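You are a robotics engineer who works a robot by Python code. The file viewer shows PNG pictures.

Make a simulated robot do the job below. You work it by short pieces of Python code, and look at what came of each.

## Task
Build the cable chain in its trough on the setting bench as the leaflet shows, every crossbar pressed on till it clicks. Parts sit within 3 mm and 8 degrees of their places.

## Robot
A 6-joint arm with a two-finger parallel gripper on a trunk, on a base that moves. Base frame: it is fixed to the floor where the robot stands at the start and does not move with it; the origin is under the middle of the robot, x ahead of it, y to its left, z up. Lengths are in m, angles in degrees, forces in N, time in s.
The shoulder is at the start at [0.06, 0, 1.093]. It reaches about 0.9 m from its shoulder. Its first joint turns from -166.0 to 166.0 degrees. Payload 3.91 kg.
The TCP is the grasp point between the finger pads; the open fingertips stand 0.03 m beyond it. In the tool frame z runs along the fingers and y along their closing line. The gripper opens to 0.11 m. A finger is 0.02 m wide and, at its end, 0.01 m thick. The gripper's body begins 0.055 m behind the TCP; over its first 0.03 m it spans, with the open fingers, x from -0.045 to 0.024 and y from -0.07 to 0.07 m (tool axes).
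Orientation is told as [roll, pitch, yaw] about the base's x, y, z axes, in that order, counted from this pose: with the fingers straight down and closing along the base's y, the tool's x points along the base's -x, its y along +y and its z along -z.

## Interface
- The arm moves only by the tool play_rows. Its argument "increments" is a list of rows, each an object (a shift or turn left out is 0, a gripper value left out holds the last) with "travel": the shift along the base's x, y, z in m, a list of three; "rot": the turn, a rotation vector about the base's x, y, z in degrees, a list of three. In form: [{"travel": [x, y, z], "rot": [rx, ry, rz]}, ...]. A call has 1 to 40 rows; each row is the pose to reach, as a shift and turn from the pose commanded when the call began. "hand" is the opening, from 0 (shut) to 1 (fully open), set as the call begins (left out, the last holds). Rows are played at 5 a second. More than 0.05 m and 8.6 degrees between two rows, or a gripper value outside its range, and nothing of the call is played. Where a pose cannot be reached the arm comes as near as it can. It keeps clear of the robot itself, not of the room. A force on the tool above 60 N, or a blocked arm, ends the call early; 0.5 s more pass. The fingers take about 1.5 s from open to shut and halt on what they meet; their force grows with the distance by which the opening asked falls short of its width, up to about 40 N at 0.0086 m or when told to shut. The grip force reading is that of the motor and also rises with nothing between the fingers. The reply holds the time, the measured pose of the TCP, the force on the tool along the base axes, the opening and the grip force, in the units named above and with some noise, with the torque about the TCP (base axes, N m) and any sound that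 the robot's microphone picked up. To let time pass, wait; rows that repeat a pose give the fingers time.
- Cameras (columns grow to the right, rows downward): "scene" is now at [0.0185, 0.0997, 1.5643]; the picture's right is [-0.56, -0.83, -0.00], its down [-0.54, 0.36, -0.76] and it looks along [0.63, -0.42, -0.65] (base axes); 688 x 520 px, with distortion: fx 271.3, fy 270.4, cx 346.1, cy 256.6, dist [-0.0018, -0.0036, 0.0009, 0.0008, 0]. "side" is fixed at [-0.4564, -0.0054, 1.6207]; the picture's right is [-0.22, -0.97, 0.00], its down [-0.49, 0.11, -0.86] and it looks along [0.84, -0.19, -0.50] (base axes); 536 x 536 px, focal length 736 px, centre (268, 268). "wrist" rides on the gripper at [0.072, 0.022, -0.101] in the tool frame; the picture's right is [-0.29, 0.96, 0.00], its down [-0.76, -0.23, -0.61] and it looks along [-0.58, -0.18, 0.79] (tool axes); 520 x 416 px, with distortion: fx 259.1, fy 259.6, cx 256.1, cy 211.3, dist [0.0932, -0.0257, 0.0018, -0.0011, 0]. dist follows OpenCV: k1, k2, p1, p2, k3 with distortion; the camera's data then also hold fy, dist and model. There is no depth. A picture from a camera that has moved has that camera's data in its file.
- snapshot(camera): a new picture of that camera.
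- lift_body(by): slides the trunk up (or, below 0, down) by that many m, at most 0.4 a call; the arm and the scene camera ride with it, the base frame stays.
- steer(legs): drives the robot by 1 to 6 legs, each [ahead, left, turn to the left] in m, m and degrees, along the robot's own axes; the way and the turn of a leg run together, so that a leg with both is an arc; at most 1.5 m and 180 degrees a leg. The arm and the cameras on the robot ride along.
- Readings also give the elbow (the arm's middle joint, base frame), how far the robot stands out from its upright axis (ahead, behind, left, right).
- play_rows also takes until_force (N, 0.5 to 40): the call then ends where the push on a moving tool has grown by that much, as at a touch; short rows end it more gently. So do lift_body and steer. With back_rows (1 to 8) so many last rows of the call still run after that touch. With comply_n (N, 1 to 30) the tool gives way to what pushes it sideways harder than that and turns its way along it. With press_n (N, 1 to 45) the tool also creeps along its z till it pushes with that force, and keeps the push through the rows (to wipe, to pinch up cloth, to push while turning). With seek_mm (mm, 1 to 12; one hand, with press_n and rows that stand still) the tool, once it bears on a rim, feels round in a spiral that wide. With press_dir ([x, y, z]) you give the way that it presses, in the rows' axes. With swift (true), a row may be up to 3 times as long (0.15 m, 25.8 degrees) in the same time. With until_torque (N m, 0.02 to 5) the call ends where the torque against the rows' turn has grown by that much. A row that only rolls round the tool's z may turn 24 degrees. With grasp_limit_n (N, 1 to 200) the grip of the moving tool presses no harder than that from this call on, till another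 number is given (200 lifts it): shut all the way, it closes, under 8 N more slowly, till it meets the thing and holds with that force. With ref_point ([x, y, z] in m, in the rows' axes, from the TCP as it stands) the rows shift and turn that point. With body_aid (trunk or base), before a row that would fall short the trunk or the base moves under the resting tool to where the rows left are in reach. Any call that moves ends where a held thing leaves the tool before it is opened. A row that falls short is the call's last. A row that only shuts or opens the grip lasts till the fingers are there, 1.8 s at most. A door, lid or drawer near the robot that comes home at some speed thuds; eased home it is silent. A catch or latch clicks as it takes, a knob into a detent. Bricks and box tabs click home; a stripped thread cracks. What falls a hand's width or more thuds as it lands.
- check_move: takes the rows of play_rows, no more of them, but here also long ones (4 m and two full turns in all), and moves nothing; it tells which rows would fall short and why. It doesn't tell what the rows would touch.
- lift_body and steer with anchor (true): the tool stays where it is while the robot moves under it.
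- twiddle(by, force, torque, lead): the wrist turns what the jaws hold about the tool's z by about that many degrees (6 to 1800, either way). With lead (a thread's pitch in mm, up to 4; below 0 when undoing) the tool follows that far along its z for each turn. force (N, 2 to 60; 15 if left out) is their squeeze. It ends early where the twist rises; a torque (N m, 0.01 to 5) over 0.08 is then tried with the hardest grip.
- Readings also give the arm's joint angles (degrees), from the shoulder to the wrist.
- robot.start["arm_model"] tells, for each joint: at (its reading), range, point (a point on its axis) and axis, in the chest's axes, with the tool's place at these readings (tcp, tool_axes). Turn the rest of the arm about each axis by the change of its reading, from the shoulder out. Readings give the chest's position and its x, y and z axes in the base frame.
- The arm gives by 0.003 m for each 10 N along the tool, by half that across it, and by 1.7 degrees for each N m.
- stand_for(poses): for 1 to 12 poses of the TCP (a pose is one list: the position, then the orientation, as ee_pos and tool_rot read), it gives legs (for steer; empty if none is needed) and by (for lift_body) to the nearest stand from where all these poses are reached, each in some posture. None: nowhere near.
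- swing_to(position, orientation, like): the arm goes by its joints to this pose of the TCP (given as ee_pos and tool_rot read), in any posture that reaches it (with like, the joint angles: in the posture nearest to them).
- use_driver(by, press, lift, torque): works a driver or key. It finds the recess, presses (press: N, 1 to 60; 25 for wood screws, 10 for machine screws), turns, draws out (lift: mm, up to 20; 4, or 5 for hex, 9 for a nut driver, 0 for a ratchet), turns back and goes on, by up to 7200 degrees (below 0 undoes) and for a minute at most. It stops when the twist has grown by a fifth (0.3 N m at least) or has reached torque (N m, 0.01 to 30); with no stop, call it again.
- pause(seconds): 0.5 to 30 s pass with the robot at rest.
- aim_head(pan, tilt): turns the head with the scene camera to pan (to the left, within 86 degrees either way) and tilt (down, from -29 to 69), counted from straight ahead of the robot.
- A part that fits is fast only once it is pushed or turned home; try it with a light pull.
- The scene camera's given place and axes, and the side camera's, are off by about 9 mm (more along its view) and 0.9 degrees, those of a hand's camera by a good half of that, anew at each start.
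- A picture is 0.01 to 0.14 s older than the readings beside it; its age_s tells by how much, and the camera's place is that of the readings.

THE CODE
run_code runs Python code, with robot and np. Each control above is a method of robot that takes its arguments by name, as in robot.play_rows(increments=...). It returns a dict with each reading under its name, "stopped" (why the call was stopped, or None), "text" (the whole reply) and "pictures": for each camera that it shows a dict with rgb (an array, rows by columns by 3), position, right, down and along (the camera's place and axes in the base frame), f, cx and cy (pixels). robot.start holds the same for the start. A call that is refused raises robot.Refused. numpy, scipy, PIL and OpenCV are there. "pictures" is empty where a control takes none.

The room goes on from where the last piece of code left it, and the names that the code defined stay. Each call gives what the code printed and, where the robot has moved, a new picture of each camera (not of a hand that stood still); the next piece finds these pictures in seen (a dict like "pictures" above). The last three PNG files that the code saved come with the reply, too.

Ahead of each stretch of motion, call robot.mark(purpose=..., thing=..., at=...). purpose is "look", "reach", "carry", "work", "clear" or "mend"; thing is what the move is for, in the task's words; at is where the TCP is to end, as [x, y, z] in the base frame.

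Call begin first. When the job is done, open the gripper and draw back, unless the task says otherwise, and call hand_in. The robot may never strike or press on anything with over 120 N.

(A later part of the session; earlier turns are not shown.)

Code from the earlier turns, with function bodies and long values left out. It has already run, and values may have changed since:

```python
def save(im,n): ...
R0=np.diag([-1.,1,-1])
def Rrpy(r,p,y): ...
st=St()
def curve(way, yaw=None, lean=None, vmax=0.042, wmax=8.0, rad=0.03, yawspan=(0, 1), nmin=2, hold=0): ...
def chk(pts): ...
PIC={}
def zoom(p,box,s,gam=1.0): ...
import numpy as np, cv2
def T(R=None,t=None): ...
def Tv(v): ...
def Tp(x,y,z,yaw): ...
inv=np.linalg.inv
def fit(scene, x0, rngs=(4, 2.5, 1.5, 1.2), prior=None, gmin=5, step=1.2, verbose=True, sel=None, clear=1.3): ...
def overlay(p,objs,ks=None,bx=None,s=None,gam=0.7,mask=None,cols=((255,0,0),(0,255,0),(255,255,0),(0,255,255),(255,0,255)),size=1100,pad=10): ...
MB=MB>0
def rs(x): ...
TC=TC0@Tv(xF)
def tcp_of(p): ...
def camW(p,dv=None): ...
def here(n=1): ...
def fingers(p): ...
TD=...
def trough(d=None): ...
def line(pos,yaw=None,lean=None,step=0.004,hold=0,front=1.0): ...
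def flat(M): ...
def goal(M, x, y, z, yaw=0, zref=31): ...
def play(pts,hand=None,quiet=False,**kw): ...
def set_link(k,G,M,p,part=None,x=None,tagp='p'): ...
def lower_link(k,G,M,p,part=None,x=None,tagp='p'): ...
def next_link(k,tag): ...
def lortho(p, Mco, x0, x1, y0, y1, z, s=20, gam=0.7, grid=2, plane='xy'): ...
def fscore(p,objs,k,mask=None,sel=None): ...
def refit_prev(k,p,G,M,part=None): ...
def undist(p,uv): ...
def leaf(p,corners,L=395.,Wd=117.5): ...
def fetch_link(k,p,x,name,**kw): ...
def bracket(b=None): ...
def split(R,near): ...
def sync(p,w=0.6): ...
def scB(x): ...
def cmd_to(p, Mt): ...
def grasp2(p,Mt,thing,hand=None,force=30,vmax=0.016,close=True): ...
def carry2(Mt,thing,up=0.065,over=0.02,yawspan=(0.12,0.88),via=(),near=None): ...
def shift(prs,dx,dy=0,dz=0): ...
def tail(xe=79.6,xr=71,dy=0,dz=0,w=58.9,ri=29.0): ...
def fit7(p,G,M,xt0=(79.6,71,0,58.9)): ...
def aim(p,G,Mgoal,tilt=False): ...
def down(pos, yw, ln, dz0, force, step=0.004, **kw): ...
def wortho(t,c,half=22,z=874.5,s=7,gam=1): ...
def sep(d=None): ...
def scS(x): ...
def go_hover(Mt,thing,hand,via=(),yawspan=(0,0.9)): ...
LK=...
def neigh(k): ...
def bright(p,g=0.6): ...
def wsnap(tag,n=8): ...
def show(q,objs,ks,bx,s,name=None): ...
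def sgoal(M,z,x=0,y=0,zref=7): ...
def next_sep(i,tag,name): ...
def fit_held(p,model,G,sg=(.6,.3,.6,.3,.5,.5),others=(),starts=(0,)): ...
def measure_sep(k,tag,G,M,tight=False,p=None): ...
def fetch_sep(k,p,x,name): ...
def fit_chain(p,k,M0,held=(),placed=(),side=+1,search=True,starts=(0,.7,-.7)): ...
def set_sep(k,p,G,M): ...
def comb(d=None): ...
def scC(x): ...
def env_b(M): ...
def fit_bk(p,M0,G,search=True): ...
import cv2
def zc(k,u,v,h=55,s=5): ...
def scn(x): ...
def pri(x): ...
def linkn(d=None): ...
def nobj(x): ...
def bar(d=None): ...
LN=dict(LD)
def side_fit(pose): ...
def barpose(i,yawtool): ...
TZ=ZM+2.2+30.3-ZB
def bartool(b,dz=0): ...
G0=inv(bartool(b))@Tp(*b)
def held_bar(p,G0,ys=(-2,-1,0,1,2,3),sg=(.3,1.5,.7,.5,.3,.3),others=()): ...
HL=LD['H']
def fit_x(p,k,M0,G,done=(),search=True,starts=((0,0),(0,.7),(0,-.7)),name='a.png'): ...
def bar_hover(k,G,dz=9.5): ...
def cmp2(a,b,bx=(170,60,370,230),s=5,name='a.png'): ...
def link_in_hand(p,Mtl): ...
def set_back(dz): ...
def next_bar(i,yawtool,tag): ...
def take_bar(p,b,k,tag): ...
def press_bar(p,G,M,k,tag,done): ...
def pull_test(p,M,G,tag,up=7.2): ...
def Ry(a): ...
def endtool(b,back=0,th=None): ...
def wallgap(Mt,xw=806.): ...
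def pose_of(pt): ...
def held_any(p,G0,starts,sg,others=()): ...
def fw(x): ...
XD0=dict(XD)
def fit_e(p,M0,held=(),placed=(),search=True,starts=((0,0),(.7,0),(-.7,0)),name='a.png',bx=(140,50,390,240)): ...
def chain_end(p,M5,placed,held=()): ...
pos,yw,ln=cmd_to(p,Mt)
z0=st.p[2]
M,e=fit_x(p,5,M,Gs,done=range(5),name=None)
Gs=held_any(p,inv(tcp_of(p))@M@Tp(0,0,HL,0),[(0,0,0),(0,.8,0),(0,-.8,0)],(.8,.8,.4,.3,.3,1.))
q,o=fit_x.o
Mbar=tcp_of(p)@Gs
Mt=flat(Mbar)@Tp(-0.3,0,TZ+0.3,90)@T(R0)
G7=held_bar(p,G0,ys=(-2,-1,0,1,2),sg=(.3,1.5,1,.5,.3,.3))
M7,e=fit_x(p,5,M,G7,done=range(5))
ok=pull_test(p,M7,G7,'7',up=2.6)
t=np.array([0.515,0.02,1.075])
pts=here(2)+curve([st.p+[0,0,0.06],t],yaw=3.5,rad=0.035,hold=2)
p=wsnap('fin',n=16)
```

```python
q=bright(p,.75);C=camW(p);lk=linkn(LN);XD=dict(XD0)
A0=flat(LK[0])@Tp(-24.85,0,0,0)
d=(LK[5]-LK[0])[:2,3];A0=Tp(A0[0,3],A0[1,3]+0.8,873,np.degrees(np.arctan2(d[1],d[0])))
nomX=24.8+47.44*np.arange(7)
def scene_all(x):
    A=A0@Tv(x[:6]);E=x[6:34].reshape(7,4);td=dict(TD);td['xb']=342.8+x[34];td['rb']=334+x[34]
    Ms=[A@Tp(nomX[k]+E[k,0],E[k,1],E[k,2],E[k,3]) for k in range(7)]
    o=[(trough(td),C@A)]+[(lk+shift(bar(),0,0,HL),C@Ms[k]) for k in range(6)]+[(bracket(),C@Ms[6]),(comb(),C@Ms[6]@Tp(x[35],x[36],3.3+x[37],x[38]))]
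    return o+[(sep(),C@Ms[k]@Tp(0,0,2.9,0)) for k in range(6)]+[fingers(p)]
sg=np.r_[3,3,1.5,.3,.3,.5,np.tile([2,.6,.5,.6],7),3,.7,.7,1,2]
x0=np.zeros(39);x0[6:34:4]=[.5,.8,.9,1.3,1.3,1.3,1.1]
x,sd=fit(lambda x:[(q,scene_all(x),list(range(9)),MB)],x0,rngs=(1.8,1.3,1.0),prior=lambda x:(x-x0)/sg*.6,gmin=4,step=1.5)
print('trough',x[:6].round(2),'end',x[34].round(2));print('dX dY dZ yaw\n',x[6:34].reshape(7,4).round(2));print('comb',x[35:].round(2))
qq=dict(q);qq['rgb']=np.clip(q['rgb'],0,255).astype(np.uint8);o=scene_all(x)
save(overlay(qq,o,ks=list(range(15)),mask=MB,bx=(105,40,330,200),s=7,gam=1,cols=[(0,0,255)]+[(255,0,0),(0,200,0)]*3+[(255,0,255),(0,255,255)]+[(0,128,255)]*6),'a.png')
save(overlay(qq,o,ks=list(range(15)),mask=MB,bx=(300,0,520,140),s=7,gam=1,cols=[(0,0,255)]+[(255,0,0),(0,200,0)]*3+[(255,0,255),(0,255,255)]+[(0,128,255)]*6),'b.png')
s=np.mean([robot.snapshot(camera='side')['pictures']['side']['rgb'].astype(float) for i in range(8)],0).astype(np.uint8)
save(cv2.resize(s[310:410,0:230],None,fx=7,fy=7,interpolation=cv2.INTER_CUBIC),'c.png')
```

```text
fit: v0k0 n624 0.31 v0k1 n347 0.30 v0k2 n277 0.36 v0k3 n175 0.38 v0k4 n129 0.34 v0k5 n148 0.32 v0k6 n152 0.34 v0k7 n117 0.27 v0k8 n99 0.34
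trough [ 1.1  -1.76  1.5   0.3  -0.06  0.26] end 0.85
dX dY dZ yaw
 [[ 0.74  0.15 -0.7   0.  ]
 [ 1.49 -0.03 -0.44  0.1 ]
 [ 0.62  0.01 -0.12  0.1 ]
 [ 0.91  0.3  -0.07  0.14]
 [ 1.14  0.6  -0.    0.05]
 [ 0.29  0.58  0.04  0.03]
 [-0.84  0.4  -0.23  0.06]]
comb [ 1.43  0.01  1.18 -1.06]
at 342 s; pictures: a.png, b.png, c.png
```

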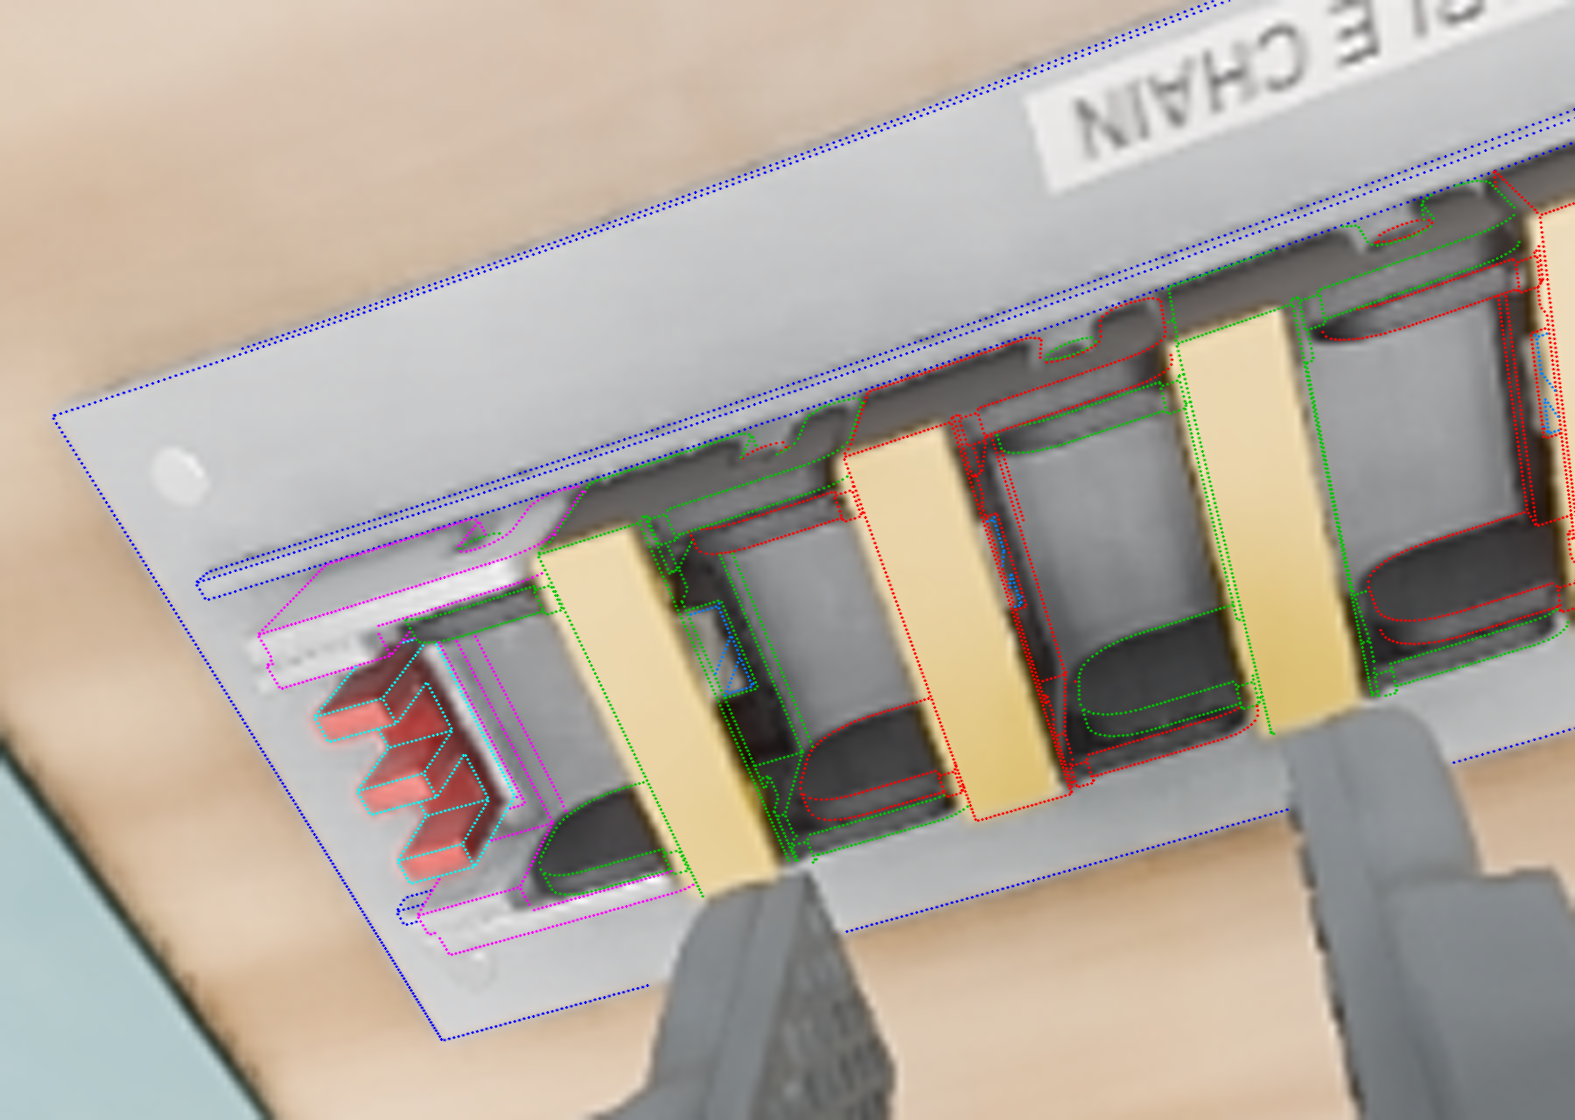

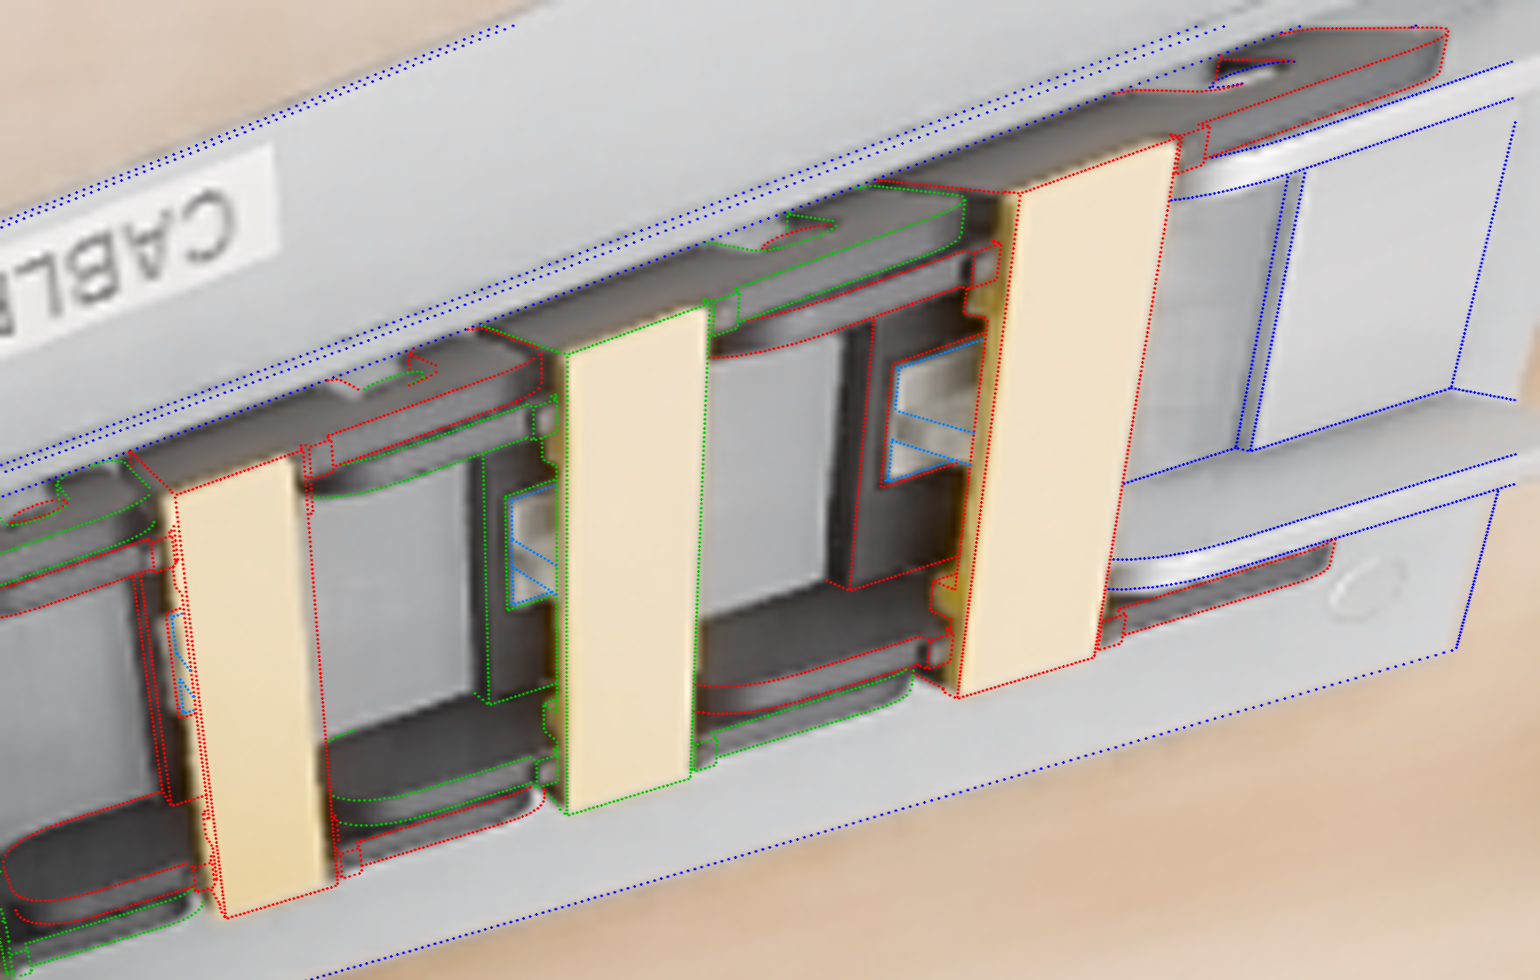

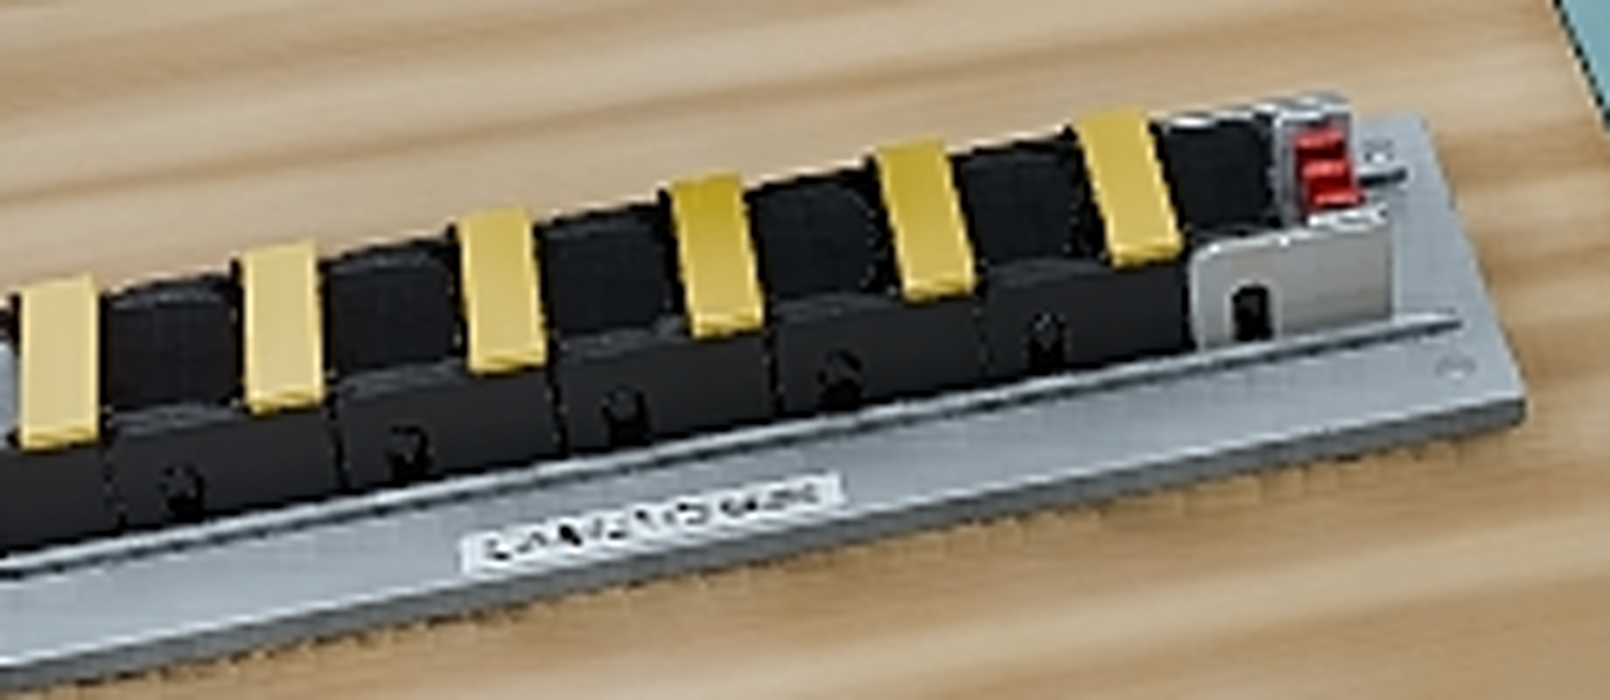

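```python
xb=x.copy();xb[35]=0;xb[37]=0
for k in range(7):
    sc=[]
    for dx in np.arange(-1,4.1,.25):
        xt=xb.copy();xt[6+4*k]=dx;sc.append((float(fscore(q,scene_all(xt),k+1)),dx))
    sc.sort(reverse=True);xb[6+4*k]=sc[0][1];print(k,[(round(a,2),b) for a,b in sc[:4]])
x2,sd=fit(lambda x:[(q,scene_all(x),list(range(9)),MB)],xb,rngs=(1.0,.9,.8),prior=lambda x:(x-np.r_[xb[:6],np.c_[xb[6:34:4],np.zeros((7,3))].ravel(),xb[34],0,0,0,0])/sg*.6,gmin=4,step=1.2)
print('trough',x2[:6].round(2),'end',(342.8+x2[34]).round(2));E=x2[6:34].reshape(7,4);print('dX dY dZ yaw\n',E.round(2));print('comb',x2[35:].round(2))
print('pitches',np.diff(nomX+E[:,0]).round(2),'bracket to end',(342.8+x2[34]-nomX[6]-E[6,0]).round(2))
o=scene_all(x2)
save(overlay(qq,o,ks=list(range(15)),mask=MB,bx=(105,40,330,200),s=7,gam=1,cols=[(0,0,255)]+[(255,0,0),(0,200,0)]*3+[(255,0,255),(0,255,255)]+[(0,128,255)]*6),'a.png')
save(overlay(qq,o,ks=list(range(15)),mask=MB,bx=(300,0,520,140),s=7,gam=1,cols=[(0,0,255)]+[(255,0,0),(0,200,0)]*3+[(255,0,255),(0,255,255)]+[(0,128,255)]*6),'b.png')
```

```text
0 [(0.68, np.float64(0.75)), (0.63, np.float64(0.5)), (0.62, np.float64(1.0)), (0.51, np.float64(0.25))]
1 [(0.65, np.float64(1.5)), (0.62, np.float64(1.75)), (0.62, np.float64(1.25)), (0.56, np.float64(2.0))]
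2 [(0.65, np.float64(2.25)), (0.65, np.float64(2.0)), (0.61, np.float64(2.5)), (0.59, np.float64(1.75))]
3 [(0.63, np.float64(2.75)), (0.62, np.float64(2.5)), (0.59, np.float64(3.0)), (0.58, np.float64(2.25))]
4 [(0.68, np.float64(2.75)), (0.66, np.float64(2.5)), (0.65, np.float64(3.0)), (0.59, np.float64(2.25))]
5 [(0.64, np.float64(2.25)), (0.64, np.float64(2.5)), (0.6, np.float64(2.0)), (0.6, np.float64(2.75))]
6 [(0.58, np.float64(2.25)), (0.58, np.float64(2.0)), (0.55, np.float64(1.75)), (0.55, np.float64(2.5))]
fit: v0k0 n729 0.27 v0k1 n425 0.29 v0k2 n345 0.28 v0k3 n238 0.25 v0k4 n164 0.27 v0k5 n198 0.23 v0k6 n218 0.25 v0k7 n184 0.22 v0k8 n124 0.28
trough [ 1.13 -1.81  1.56  0.41  0.1   0.34] end 344.13
dX dY dZ yaw
 [[ 0.6   0.22 -0.74 -0.08]
 [ 1.28  0.05 -0.52  0.04]
 [ 2.    0.14 -0.28 -0.04]
 [ 2.52  0.37 -0.14 -0.06]
 [ 2.82  0.68 -0.12 -0.05]
 [ 2.49  0.62 -0.   -0.04]
 [ 2.42  0.41 -0.26  0.23]]
comb [-0.29  0.33 -0.43  1.01]
pitches [48.12 48.16 47.96 47.74 47.12 47.36] bracket to end 32.27
at 342 s; pictures: a.png, b.png
```

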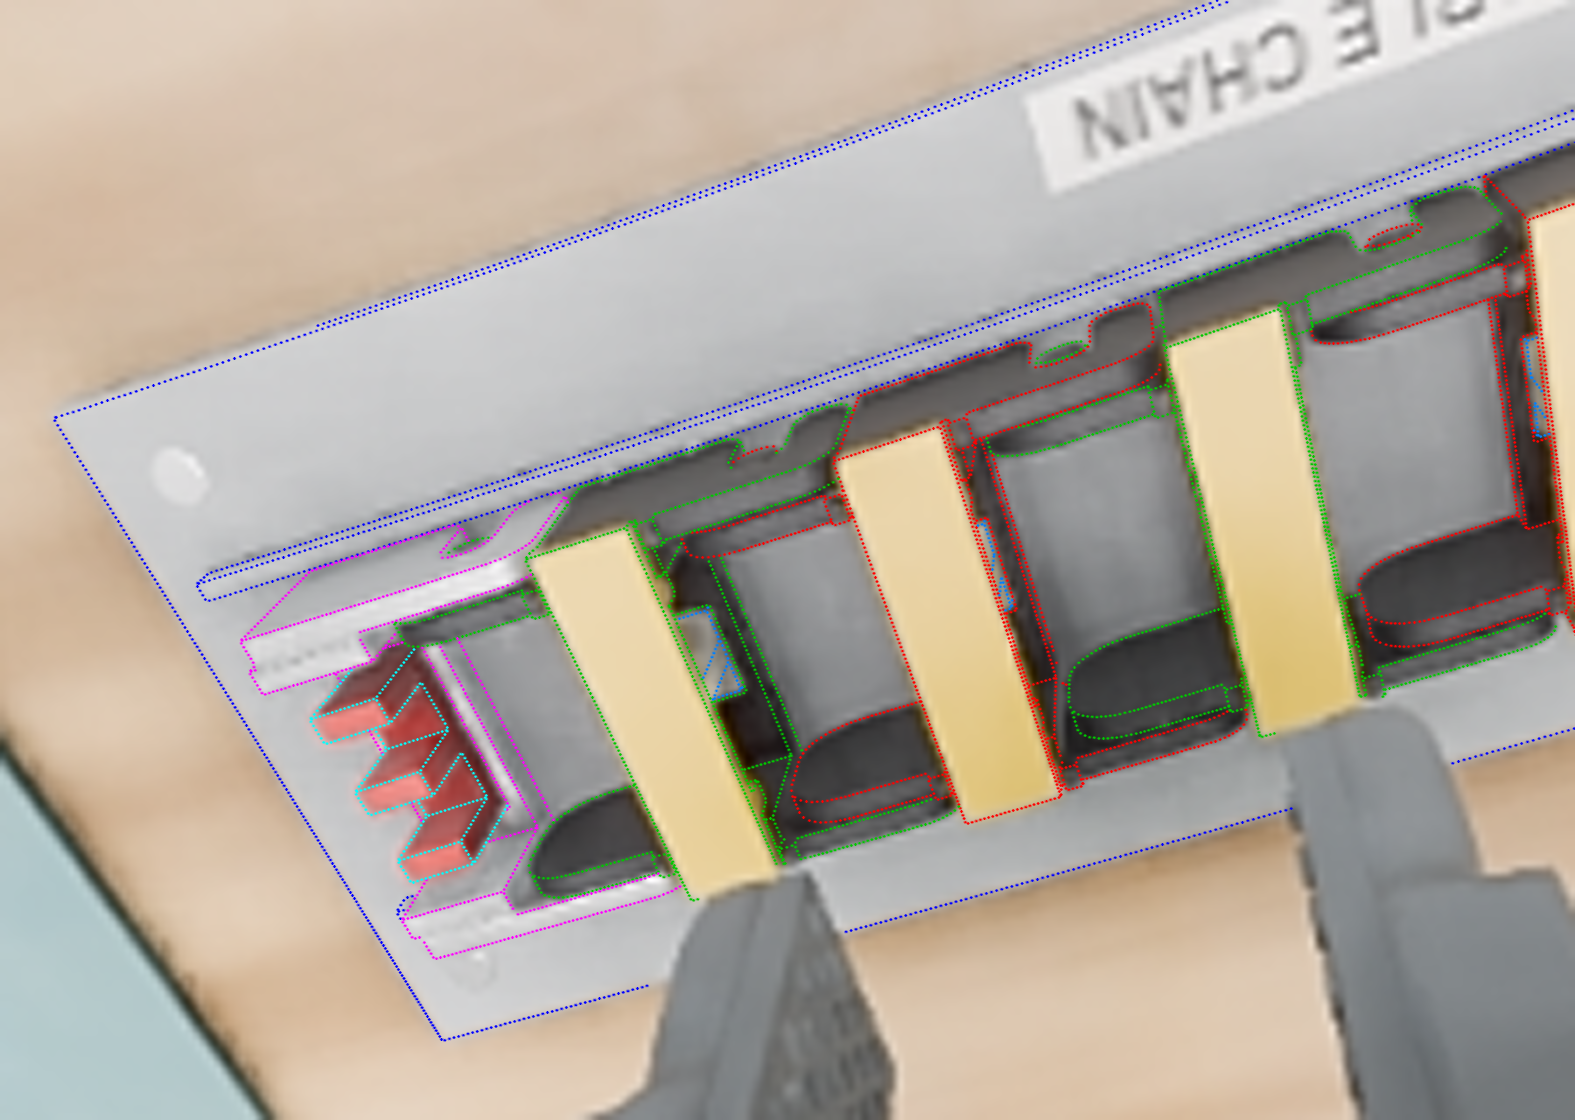

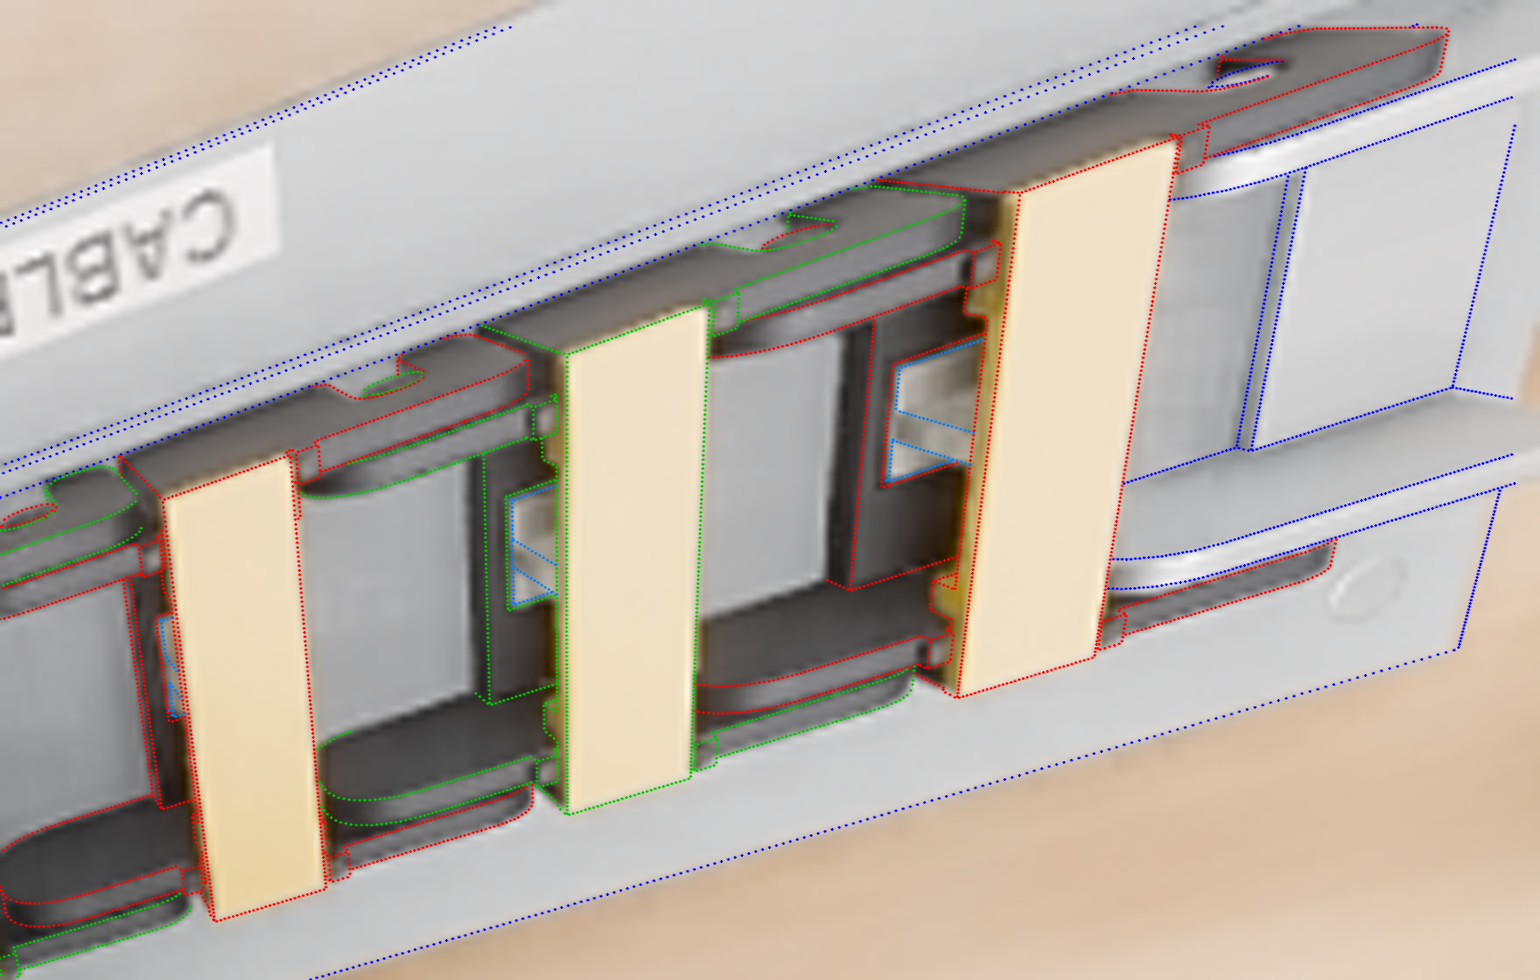

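```python
M4=Tp(539.6,-4.9,873,-86.3)
Mt=goal(M4,0,0,HL+TZ+16,90,zref=HL)@T(R0);pos=Mt[:3,3]/1000
pts=curve([pos+[0,0,0.04],pos],yaw=3.7,rad=0.03,hold=2);assert chk(pts)
robot.mark(purpose="mend",thing="cable chain",at=pos.round(4).tolist())
r=play(pts,hand=0.26)
p=wsnap('z1')
M,e=fit_x(p,4,M4,inv(tcp_of(p))@M4@Tp(0,0,HL,0),done=range(6),name=None)
Gs=held_any(p,inv(tcp_of(p))@M@Tp(0,0,HL,0),[(0,0,0),(0,.8,0),(0,-.8,0)],(.8,.8,.4,.3,.3,1.))
q,o=fit_x.o;o[3]=(bar(),inv(TC)@Gs);show(q,o,[3,0,1,2],(140,40,400,250),6,'a.png')
```

```text
time_s: 343.9 | ee_pos: [0.54, -0.0053, 0.9492] | tool_rot: [-0.2, 0.6, 3.6] | force: [0.3, 0.8, -0.7] | mean force: [0.23, -0.04, 0.18] | moment: [0.0, 0.0, 0.01] | finger_gap: 0.0291 | grip_force: 0.1 | joint angles: [-33.2, 49.7, 0.0, 70.8, 0.2, 60.0, 29.4] | joints allow a turn about the tool's z of: [140.0, -200.0]
Traceback (most recent call last):
  File "code132", line 7, in <module>
    M,e=fit_x(p,4,M4,inv(tcp_of(p))@M4@Tp(0,0,HL,0),done=range(6),name=None)
                         ~~~~~~^^^
  File "code17", line 5, in tcp_of
    Rc=np.stack([p['right'],p['down'],p['along']],1)@A0.T;Re=Rrpy(*p['tool_rot'])
       ~~~~~~~~~~~~~~~~~~~~~~~~~~~~~~~~~~~~~~~~~~~~~^~~~~
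ValueError: matmul: Input operand 1 has a mismatch in its core dimension 0, with gufunc signature (n?,k),(k,m?)->(n?,m?) (size 4 is different from 3)
at 344 s; pictures: scene, wrist, side
```

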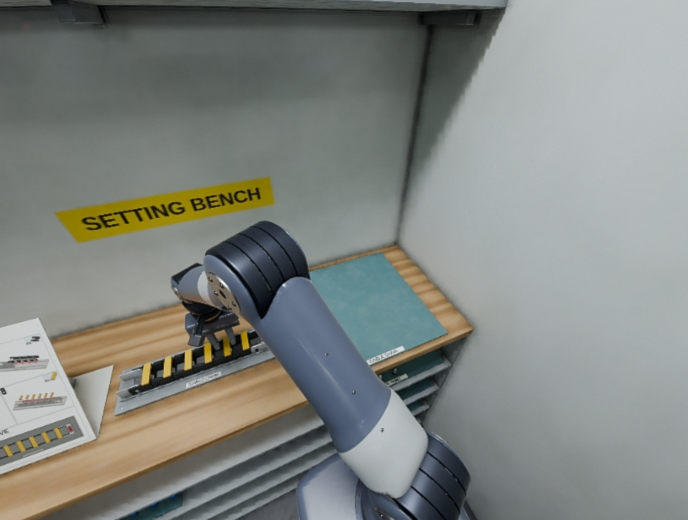

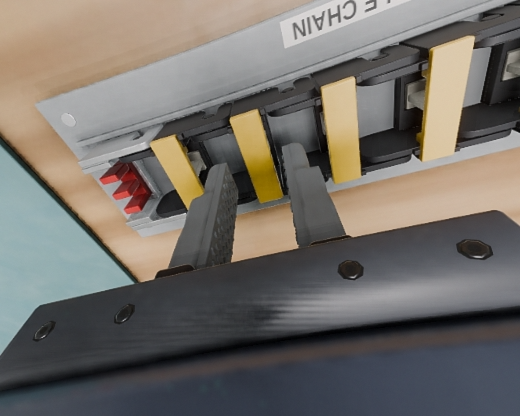

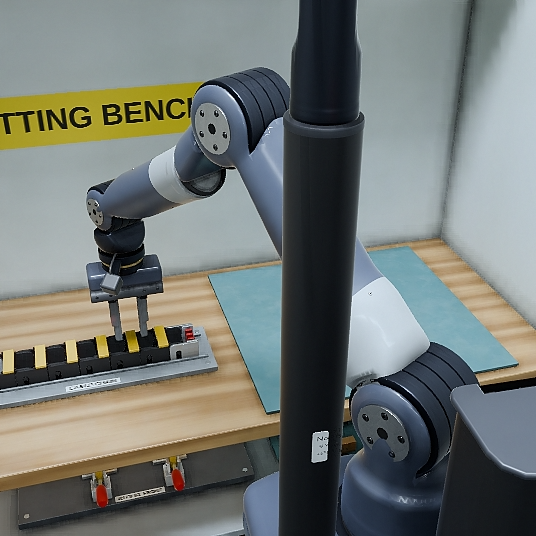

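```python
AN=A0.copy()
As=[Rrpy(*a['tool_rot']).T@np.stack([a['right'],a['down'],a['along']],1) for k,a in PIC.items() if 'tool_rot' in a]
print(np.mean(As,0).round(4),np.std(As,0).round(4),len(As))
U,_,Vt=np.linalg.svd(np.mean(As,0));A0=U@Vt
# check against values computed before the constant was lost
print((inv(C)-inv(camW(PIC['fin']))).round(4))
```

```text
[[-0.2904 -0.7598 -0.5817]
 [ 0.9569 -0.2304 -0.1767]
 [ 0.0002 -0.608   0.794 ]] [[0.0013 0.0008 0.001 ]
 [0.0004 0.0015 0.0014]
 [0.0015 0.001  0.0008]] 107
[[ 0.0001 -0.0004  0.0004  0.0018]
 [-0.     -0.0004  0.0004  0.0015]
 [ 0.0006  0.0003  0.0003  0.0014]
 [ 0.      0.      0.      0.    ]]
at 344 s; pictures: none, as the robot has not moved
```

```python
pf=PIC['fin'];Ro=(inv(C)@inv(TC))[:3,:3];Rc_=Ro@(Rrpy(*pf['tool_rot']).T@Ro);A0=Rc_.T@np.stack([pf['right'],pf['down'],pf['along']],1)
print(np.abs(inv(C)-inv(camW(pf))).max())
M,e=fit_x(p,4,M4,inv(tcp_of(p))@M4@Tp(0,0,HL,0),done=range(6),name=None)
Gs=held_any(p,inv(tcp_of(p))@M@Tp(0,0,HL,0),[(0,0,0),(0,.8,0),(0,-.8,0)],(.8,.8,.4,.3,.3,1.))
q,o=fit_x.o;o[3]=(bar(),inv(TC)@Gs);show(q,o,[3,0,1,2],(140,40,400,250),6,'a.png')
def in_trough(p,Mk,ref=None):
    # the trough's floor as seen in link five's frame, for before/after comparison
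    return lortho(p,camW(p)@Mk,-70,135,-62,-30,0,s=8,gam=1,grid=0)
IT0=in_trough(p,M);save(IT0,'b.png')
```

```text
0.0033122364560327355
 link [539.28  -4.57 873.01   0.05   0.1  -86.41] rel [ 0.01 -0.23  0.04 -0.12 -0.11  0.03] sd [0.09 0.08 0.14] starts [(2.45, [-0.3, 0.1, 0.0]), (2.45, [-0.3, 0.1, 0.0]), (2.44, [-0.3, 0.1, -0.1])]
 bar in seat [ 0.3   0.33 -0.01  0.    0.    0.11]
   0.609 [ 0.    0.41  0.06 -0.1   0.01 -0.14] [0.07 0.12 0.27 0.24 0.29 0.13]
   0.609 [ 0.    0.41  0.06 -0.1   0.01 -0.14] [0.07 0.12 0.27 0.24 0.29 0.13]
   0.582 [ 0.01 -0.5  -0.01  0.15 -0.01 -0.09] [0.07 0.12 0.28 0.24 0.29 0.13]
at 344 s; pictures: a.png, b.png
```

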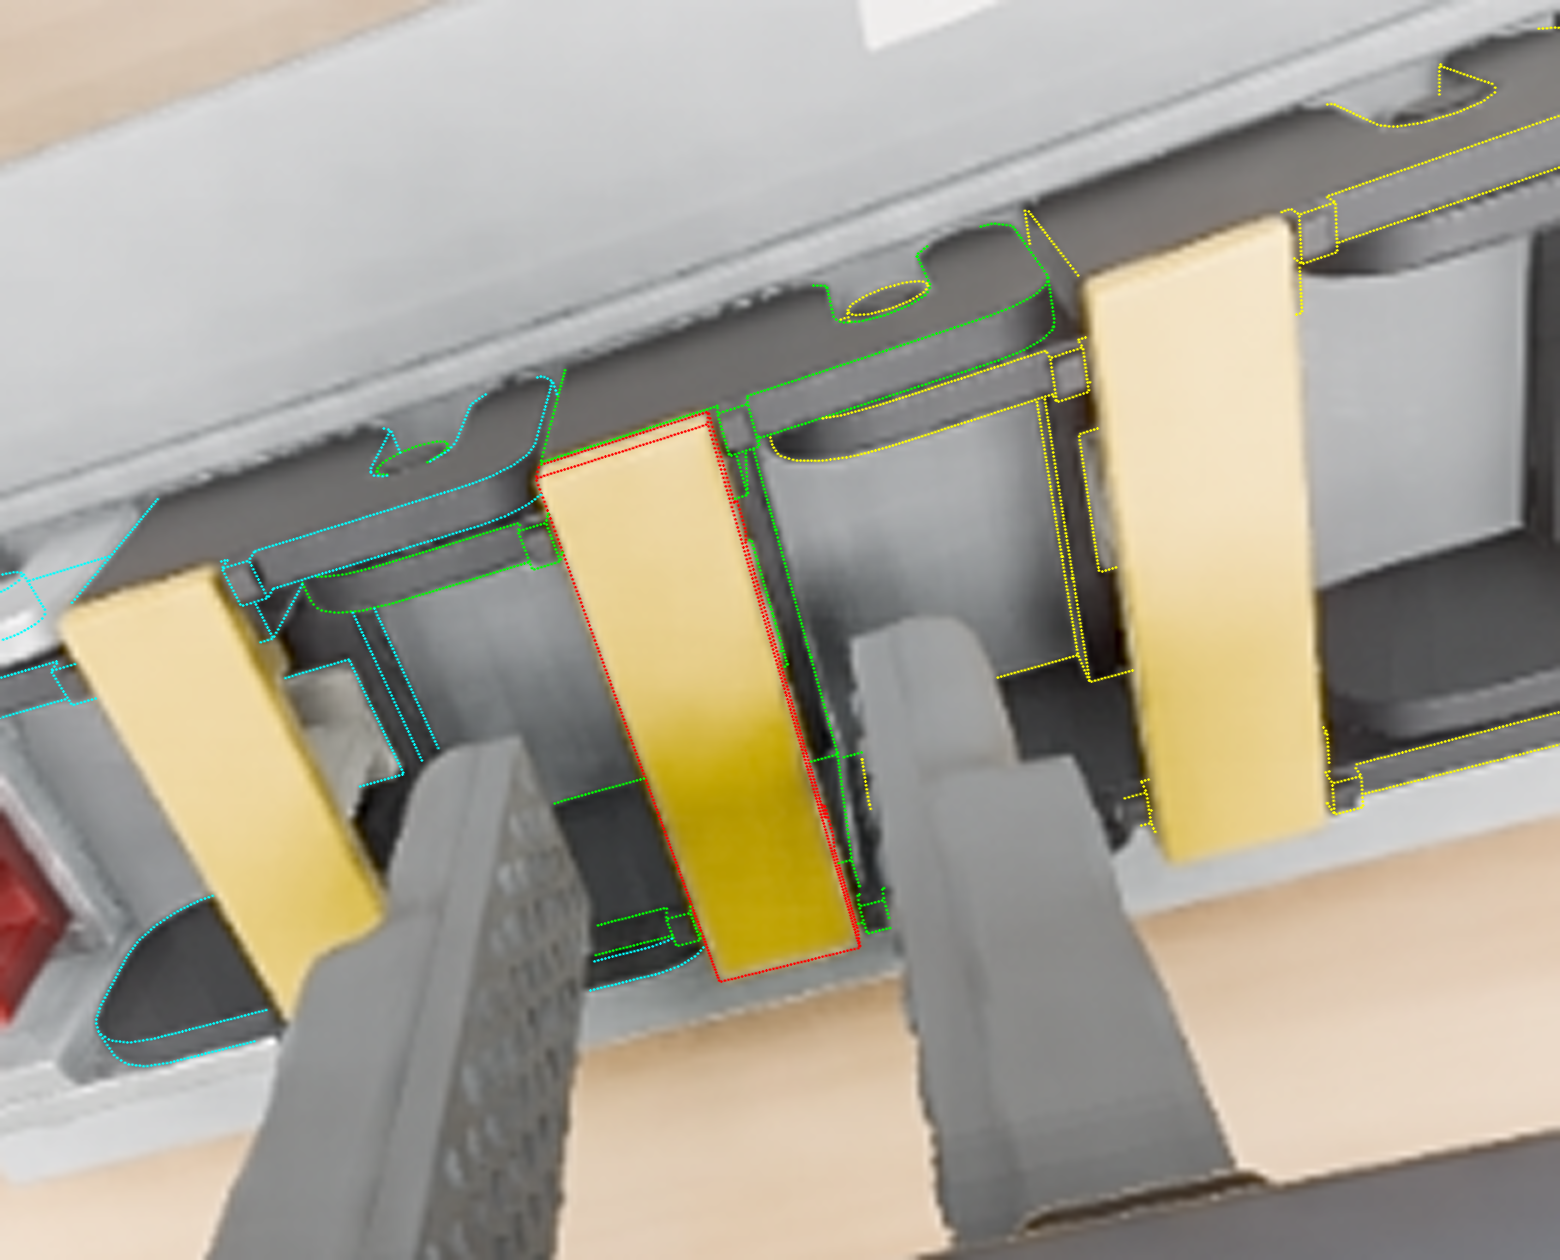

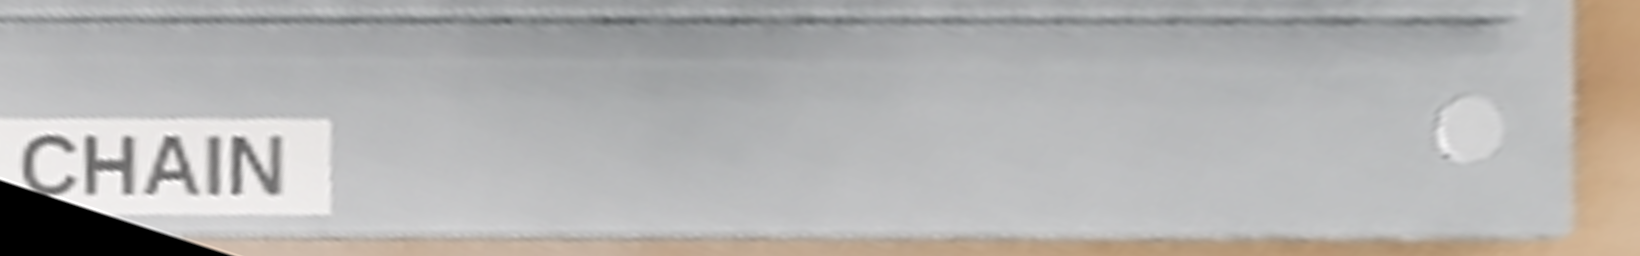

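```python
Mt=flat(tcp_of(p)@Gs)@Tp(0,-0.4,TZ+0.3,90)@T(R0)
pos,yw,ln=cmd_to(p,Mt)
robot.mark(purpose="mend",thing="cable chain",at=pos.round(4).tolist())
pts=curve([[pos[0],pos[1],st.p[2]-0.35*(st.p[2]-pos[2])],pos],yaw=yw,lean=ln,vmax=0.008,rad=0.008,yawspan=(0,.5))
r=play(pts);assert not r['stopped'] and abs(r['force'][2])<4
r=play(here(1),hand=0,grasp_limit_n=25)
def label_shift(p,Mk):
    a=IT0[110:225,60:380].mean(2).astype(np.float32);b_=in_trough(p,Mk)[80:256,10:430].mean(2).astype(np.float32)
    c=cv2.matchTemplate(b_,a,cv2.TM_CCOEFF_NORMED);j,i=np.unravel_index(c.argmax(),c.shape)
    print(' link has moved by X %.2f Y %.2f (match %.2f)'%(-(i-50)/8,(j-30)/8,c.max()));return -(i-50)/8,(j-30)/8
p=wsnap('z2');G8=held_bar(p,G0,ys=(-2,-1,0,1,2),sg=(.3,1.5,1,.5,.3,.3));M8,e=fit_x(p,4,M,G8,done=range(6),name=None)
sx,sy=label_shift(p,M8)
dv=flat(M8)[:3,:3]@np.array([-2.9-sx,np.clip(-0.3-sy,-.5,.5),0])/1000;print(dv)
t=st.p+dv;robot.mark(purpose="mend",thing="cable chain",at=t.round(4).tolist())
r=play(line(t,step=0.001,hold=1),until_force=8)
p=wsnap('z3');M9,e=fit_x(p,4,tcp_of(p)@inv(tcp_of(PIC['z2']))@M8,G8,done=range(6),search=False)
sx,sy=label_shift(p,M9)
```

```text
time_s: 344.8 | ee_pos: [0.5409, -0.0061, 0.9325] | tool_rot: [-0.2, 0.6, 3.6] | force: [-0.4, -1.2, 0.3] | moment: [0.03, 0.0, 0.0] | finger_gap: 0.0291 | grip_force: 0.0 | joint angles: [-33.2, 51.3, 0.0, 71.2, 0.2, 58.0, 29.4] | joints allow a turn about the tool's z of: [140.0, -200.0]
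time_s: 346.1 | ee_pos: [0.5404, -0.0063, 0.9327] | tool_rot: [-0.2, 0.0, 3.7] | force: [0.3, 1.6, -0.7] | mean force: [0.01, 0.04, 0.23] | moment: [0.07, -0.02, 0.0] | finger_gap: 0.0148 | grip_force: 23.3 | joint angles: [-33.2, 51.0, 0.0, 71.7, 0.0, 57.3, 29.5] | joints allow a turn about the tool's z of: [140.0, -200.0]
   0.683 [-0.08  0.17 -0.66 -0.07 -0.07 -0.28] [0.11 0.2  0.47]
   0.648 [-0.07 -0.8  -0.63  0.49 -0.09 -0.17] [0.11 0.22 0.45]
   0.601 [-0.04  1.34 -0.73  0.04 -0.06 -0.25] [0.1  0.21 0.43]
   0.485 [-0.05  2.37 -0.68 -0.14 -0.01 -0.31] [0.11 0.23 0.47]
 link [539.9   -5.65 873.77   0.1    0.04 -86.46] rel [ 0.1  -0.39  0.11 -0.08  0.01  0.12] sd [0.09 0.07 0.1 ] starts [(2.47, [-0.1, 0.2, -0.2]), (2.32, [-0.0, 0.0, -0.2]), (2.23, [-0.0, 0.3, -0.6])]
 bar in seat [ 0.09  0.32  0.33  0.01 -0.15 -0.09]
 link has moved by X -0.12 Y -0.25 (match 0.84)
[-0.00022125  0.00276662  0.        ]
time_s: 347.0 | ee_pos: [0.5405, -0.0033, 0.9322] | tool_rot: [-0.3, 0.0, 3.7] | force: [-0.9, -0.5, 0.0] | moment: [-0.04, 0.02, -0.02] | finger_gap: 0.0148 | grip_force: 23.2 | joint angles: [-33.5, 51.3, 0.0, 71.1, -0.1, 57.8, 29.8] | joints allow a turn about the tool's z of: [140.0, -200.0]
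 link [539.87  -2.72 872.78   0.09  -0.16 -86.58] rel [ 0.04 -0.36  0.11  0.37 -0.29  0.08] sd [0.09 0.08 0.11] starts [(2.28, [0.1, 0.1, -0.2]), (2.21, [0.0, -0.2, 0.3]), (1.88, [0.1, 0.1, -0.0])]
 bar in seat [-0.01  0.26  0.55 -0.13 -0.34 -0.02]
 link has moved by X -2.00 Y 0.25 (match 0.89)
at 347 s; pictures: scene, wrist, side, a.png
```

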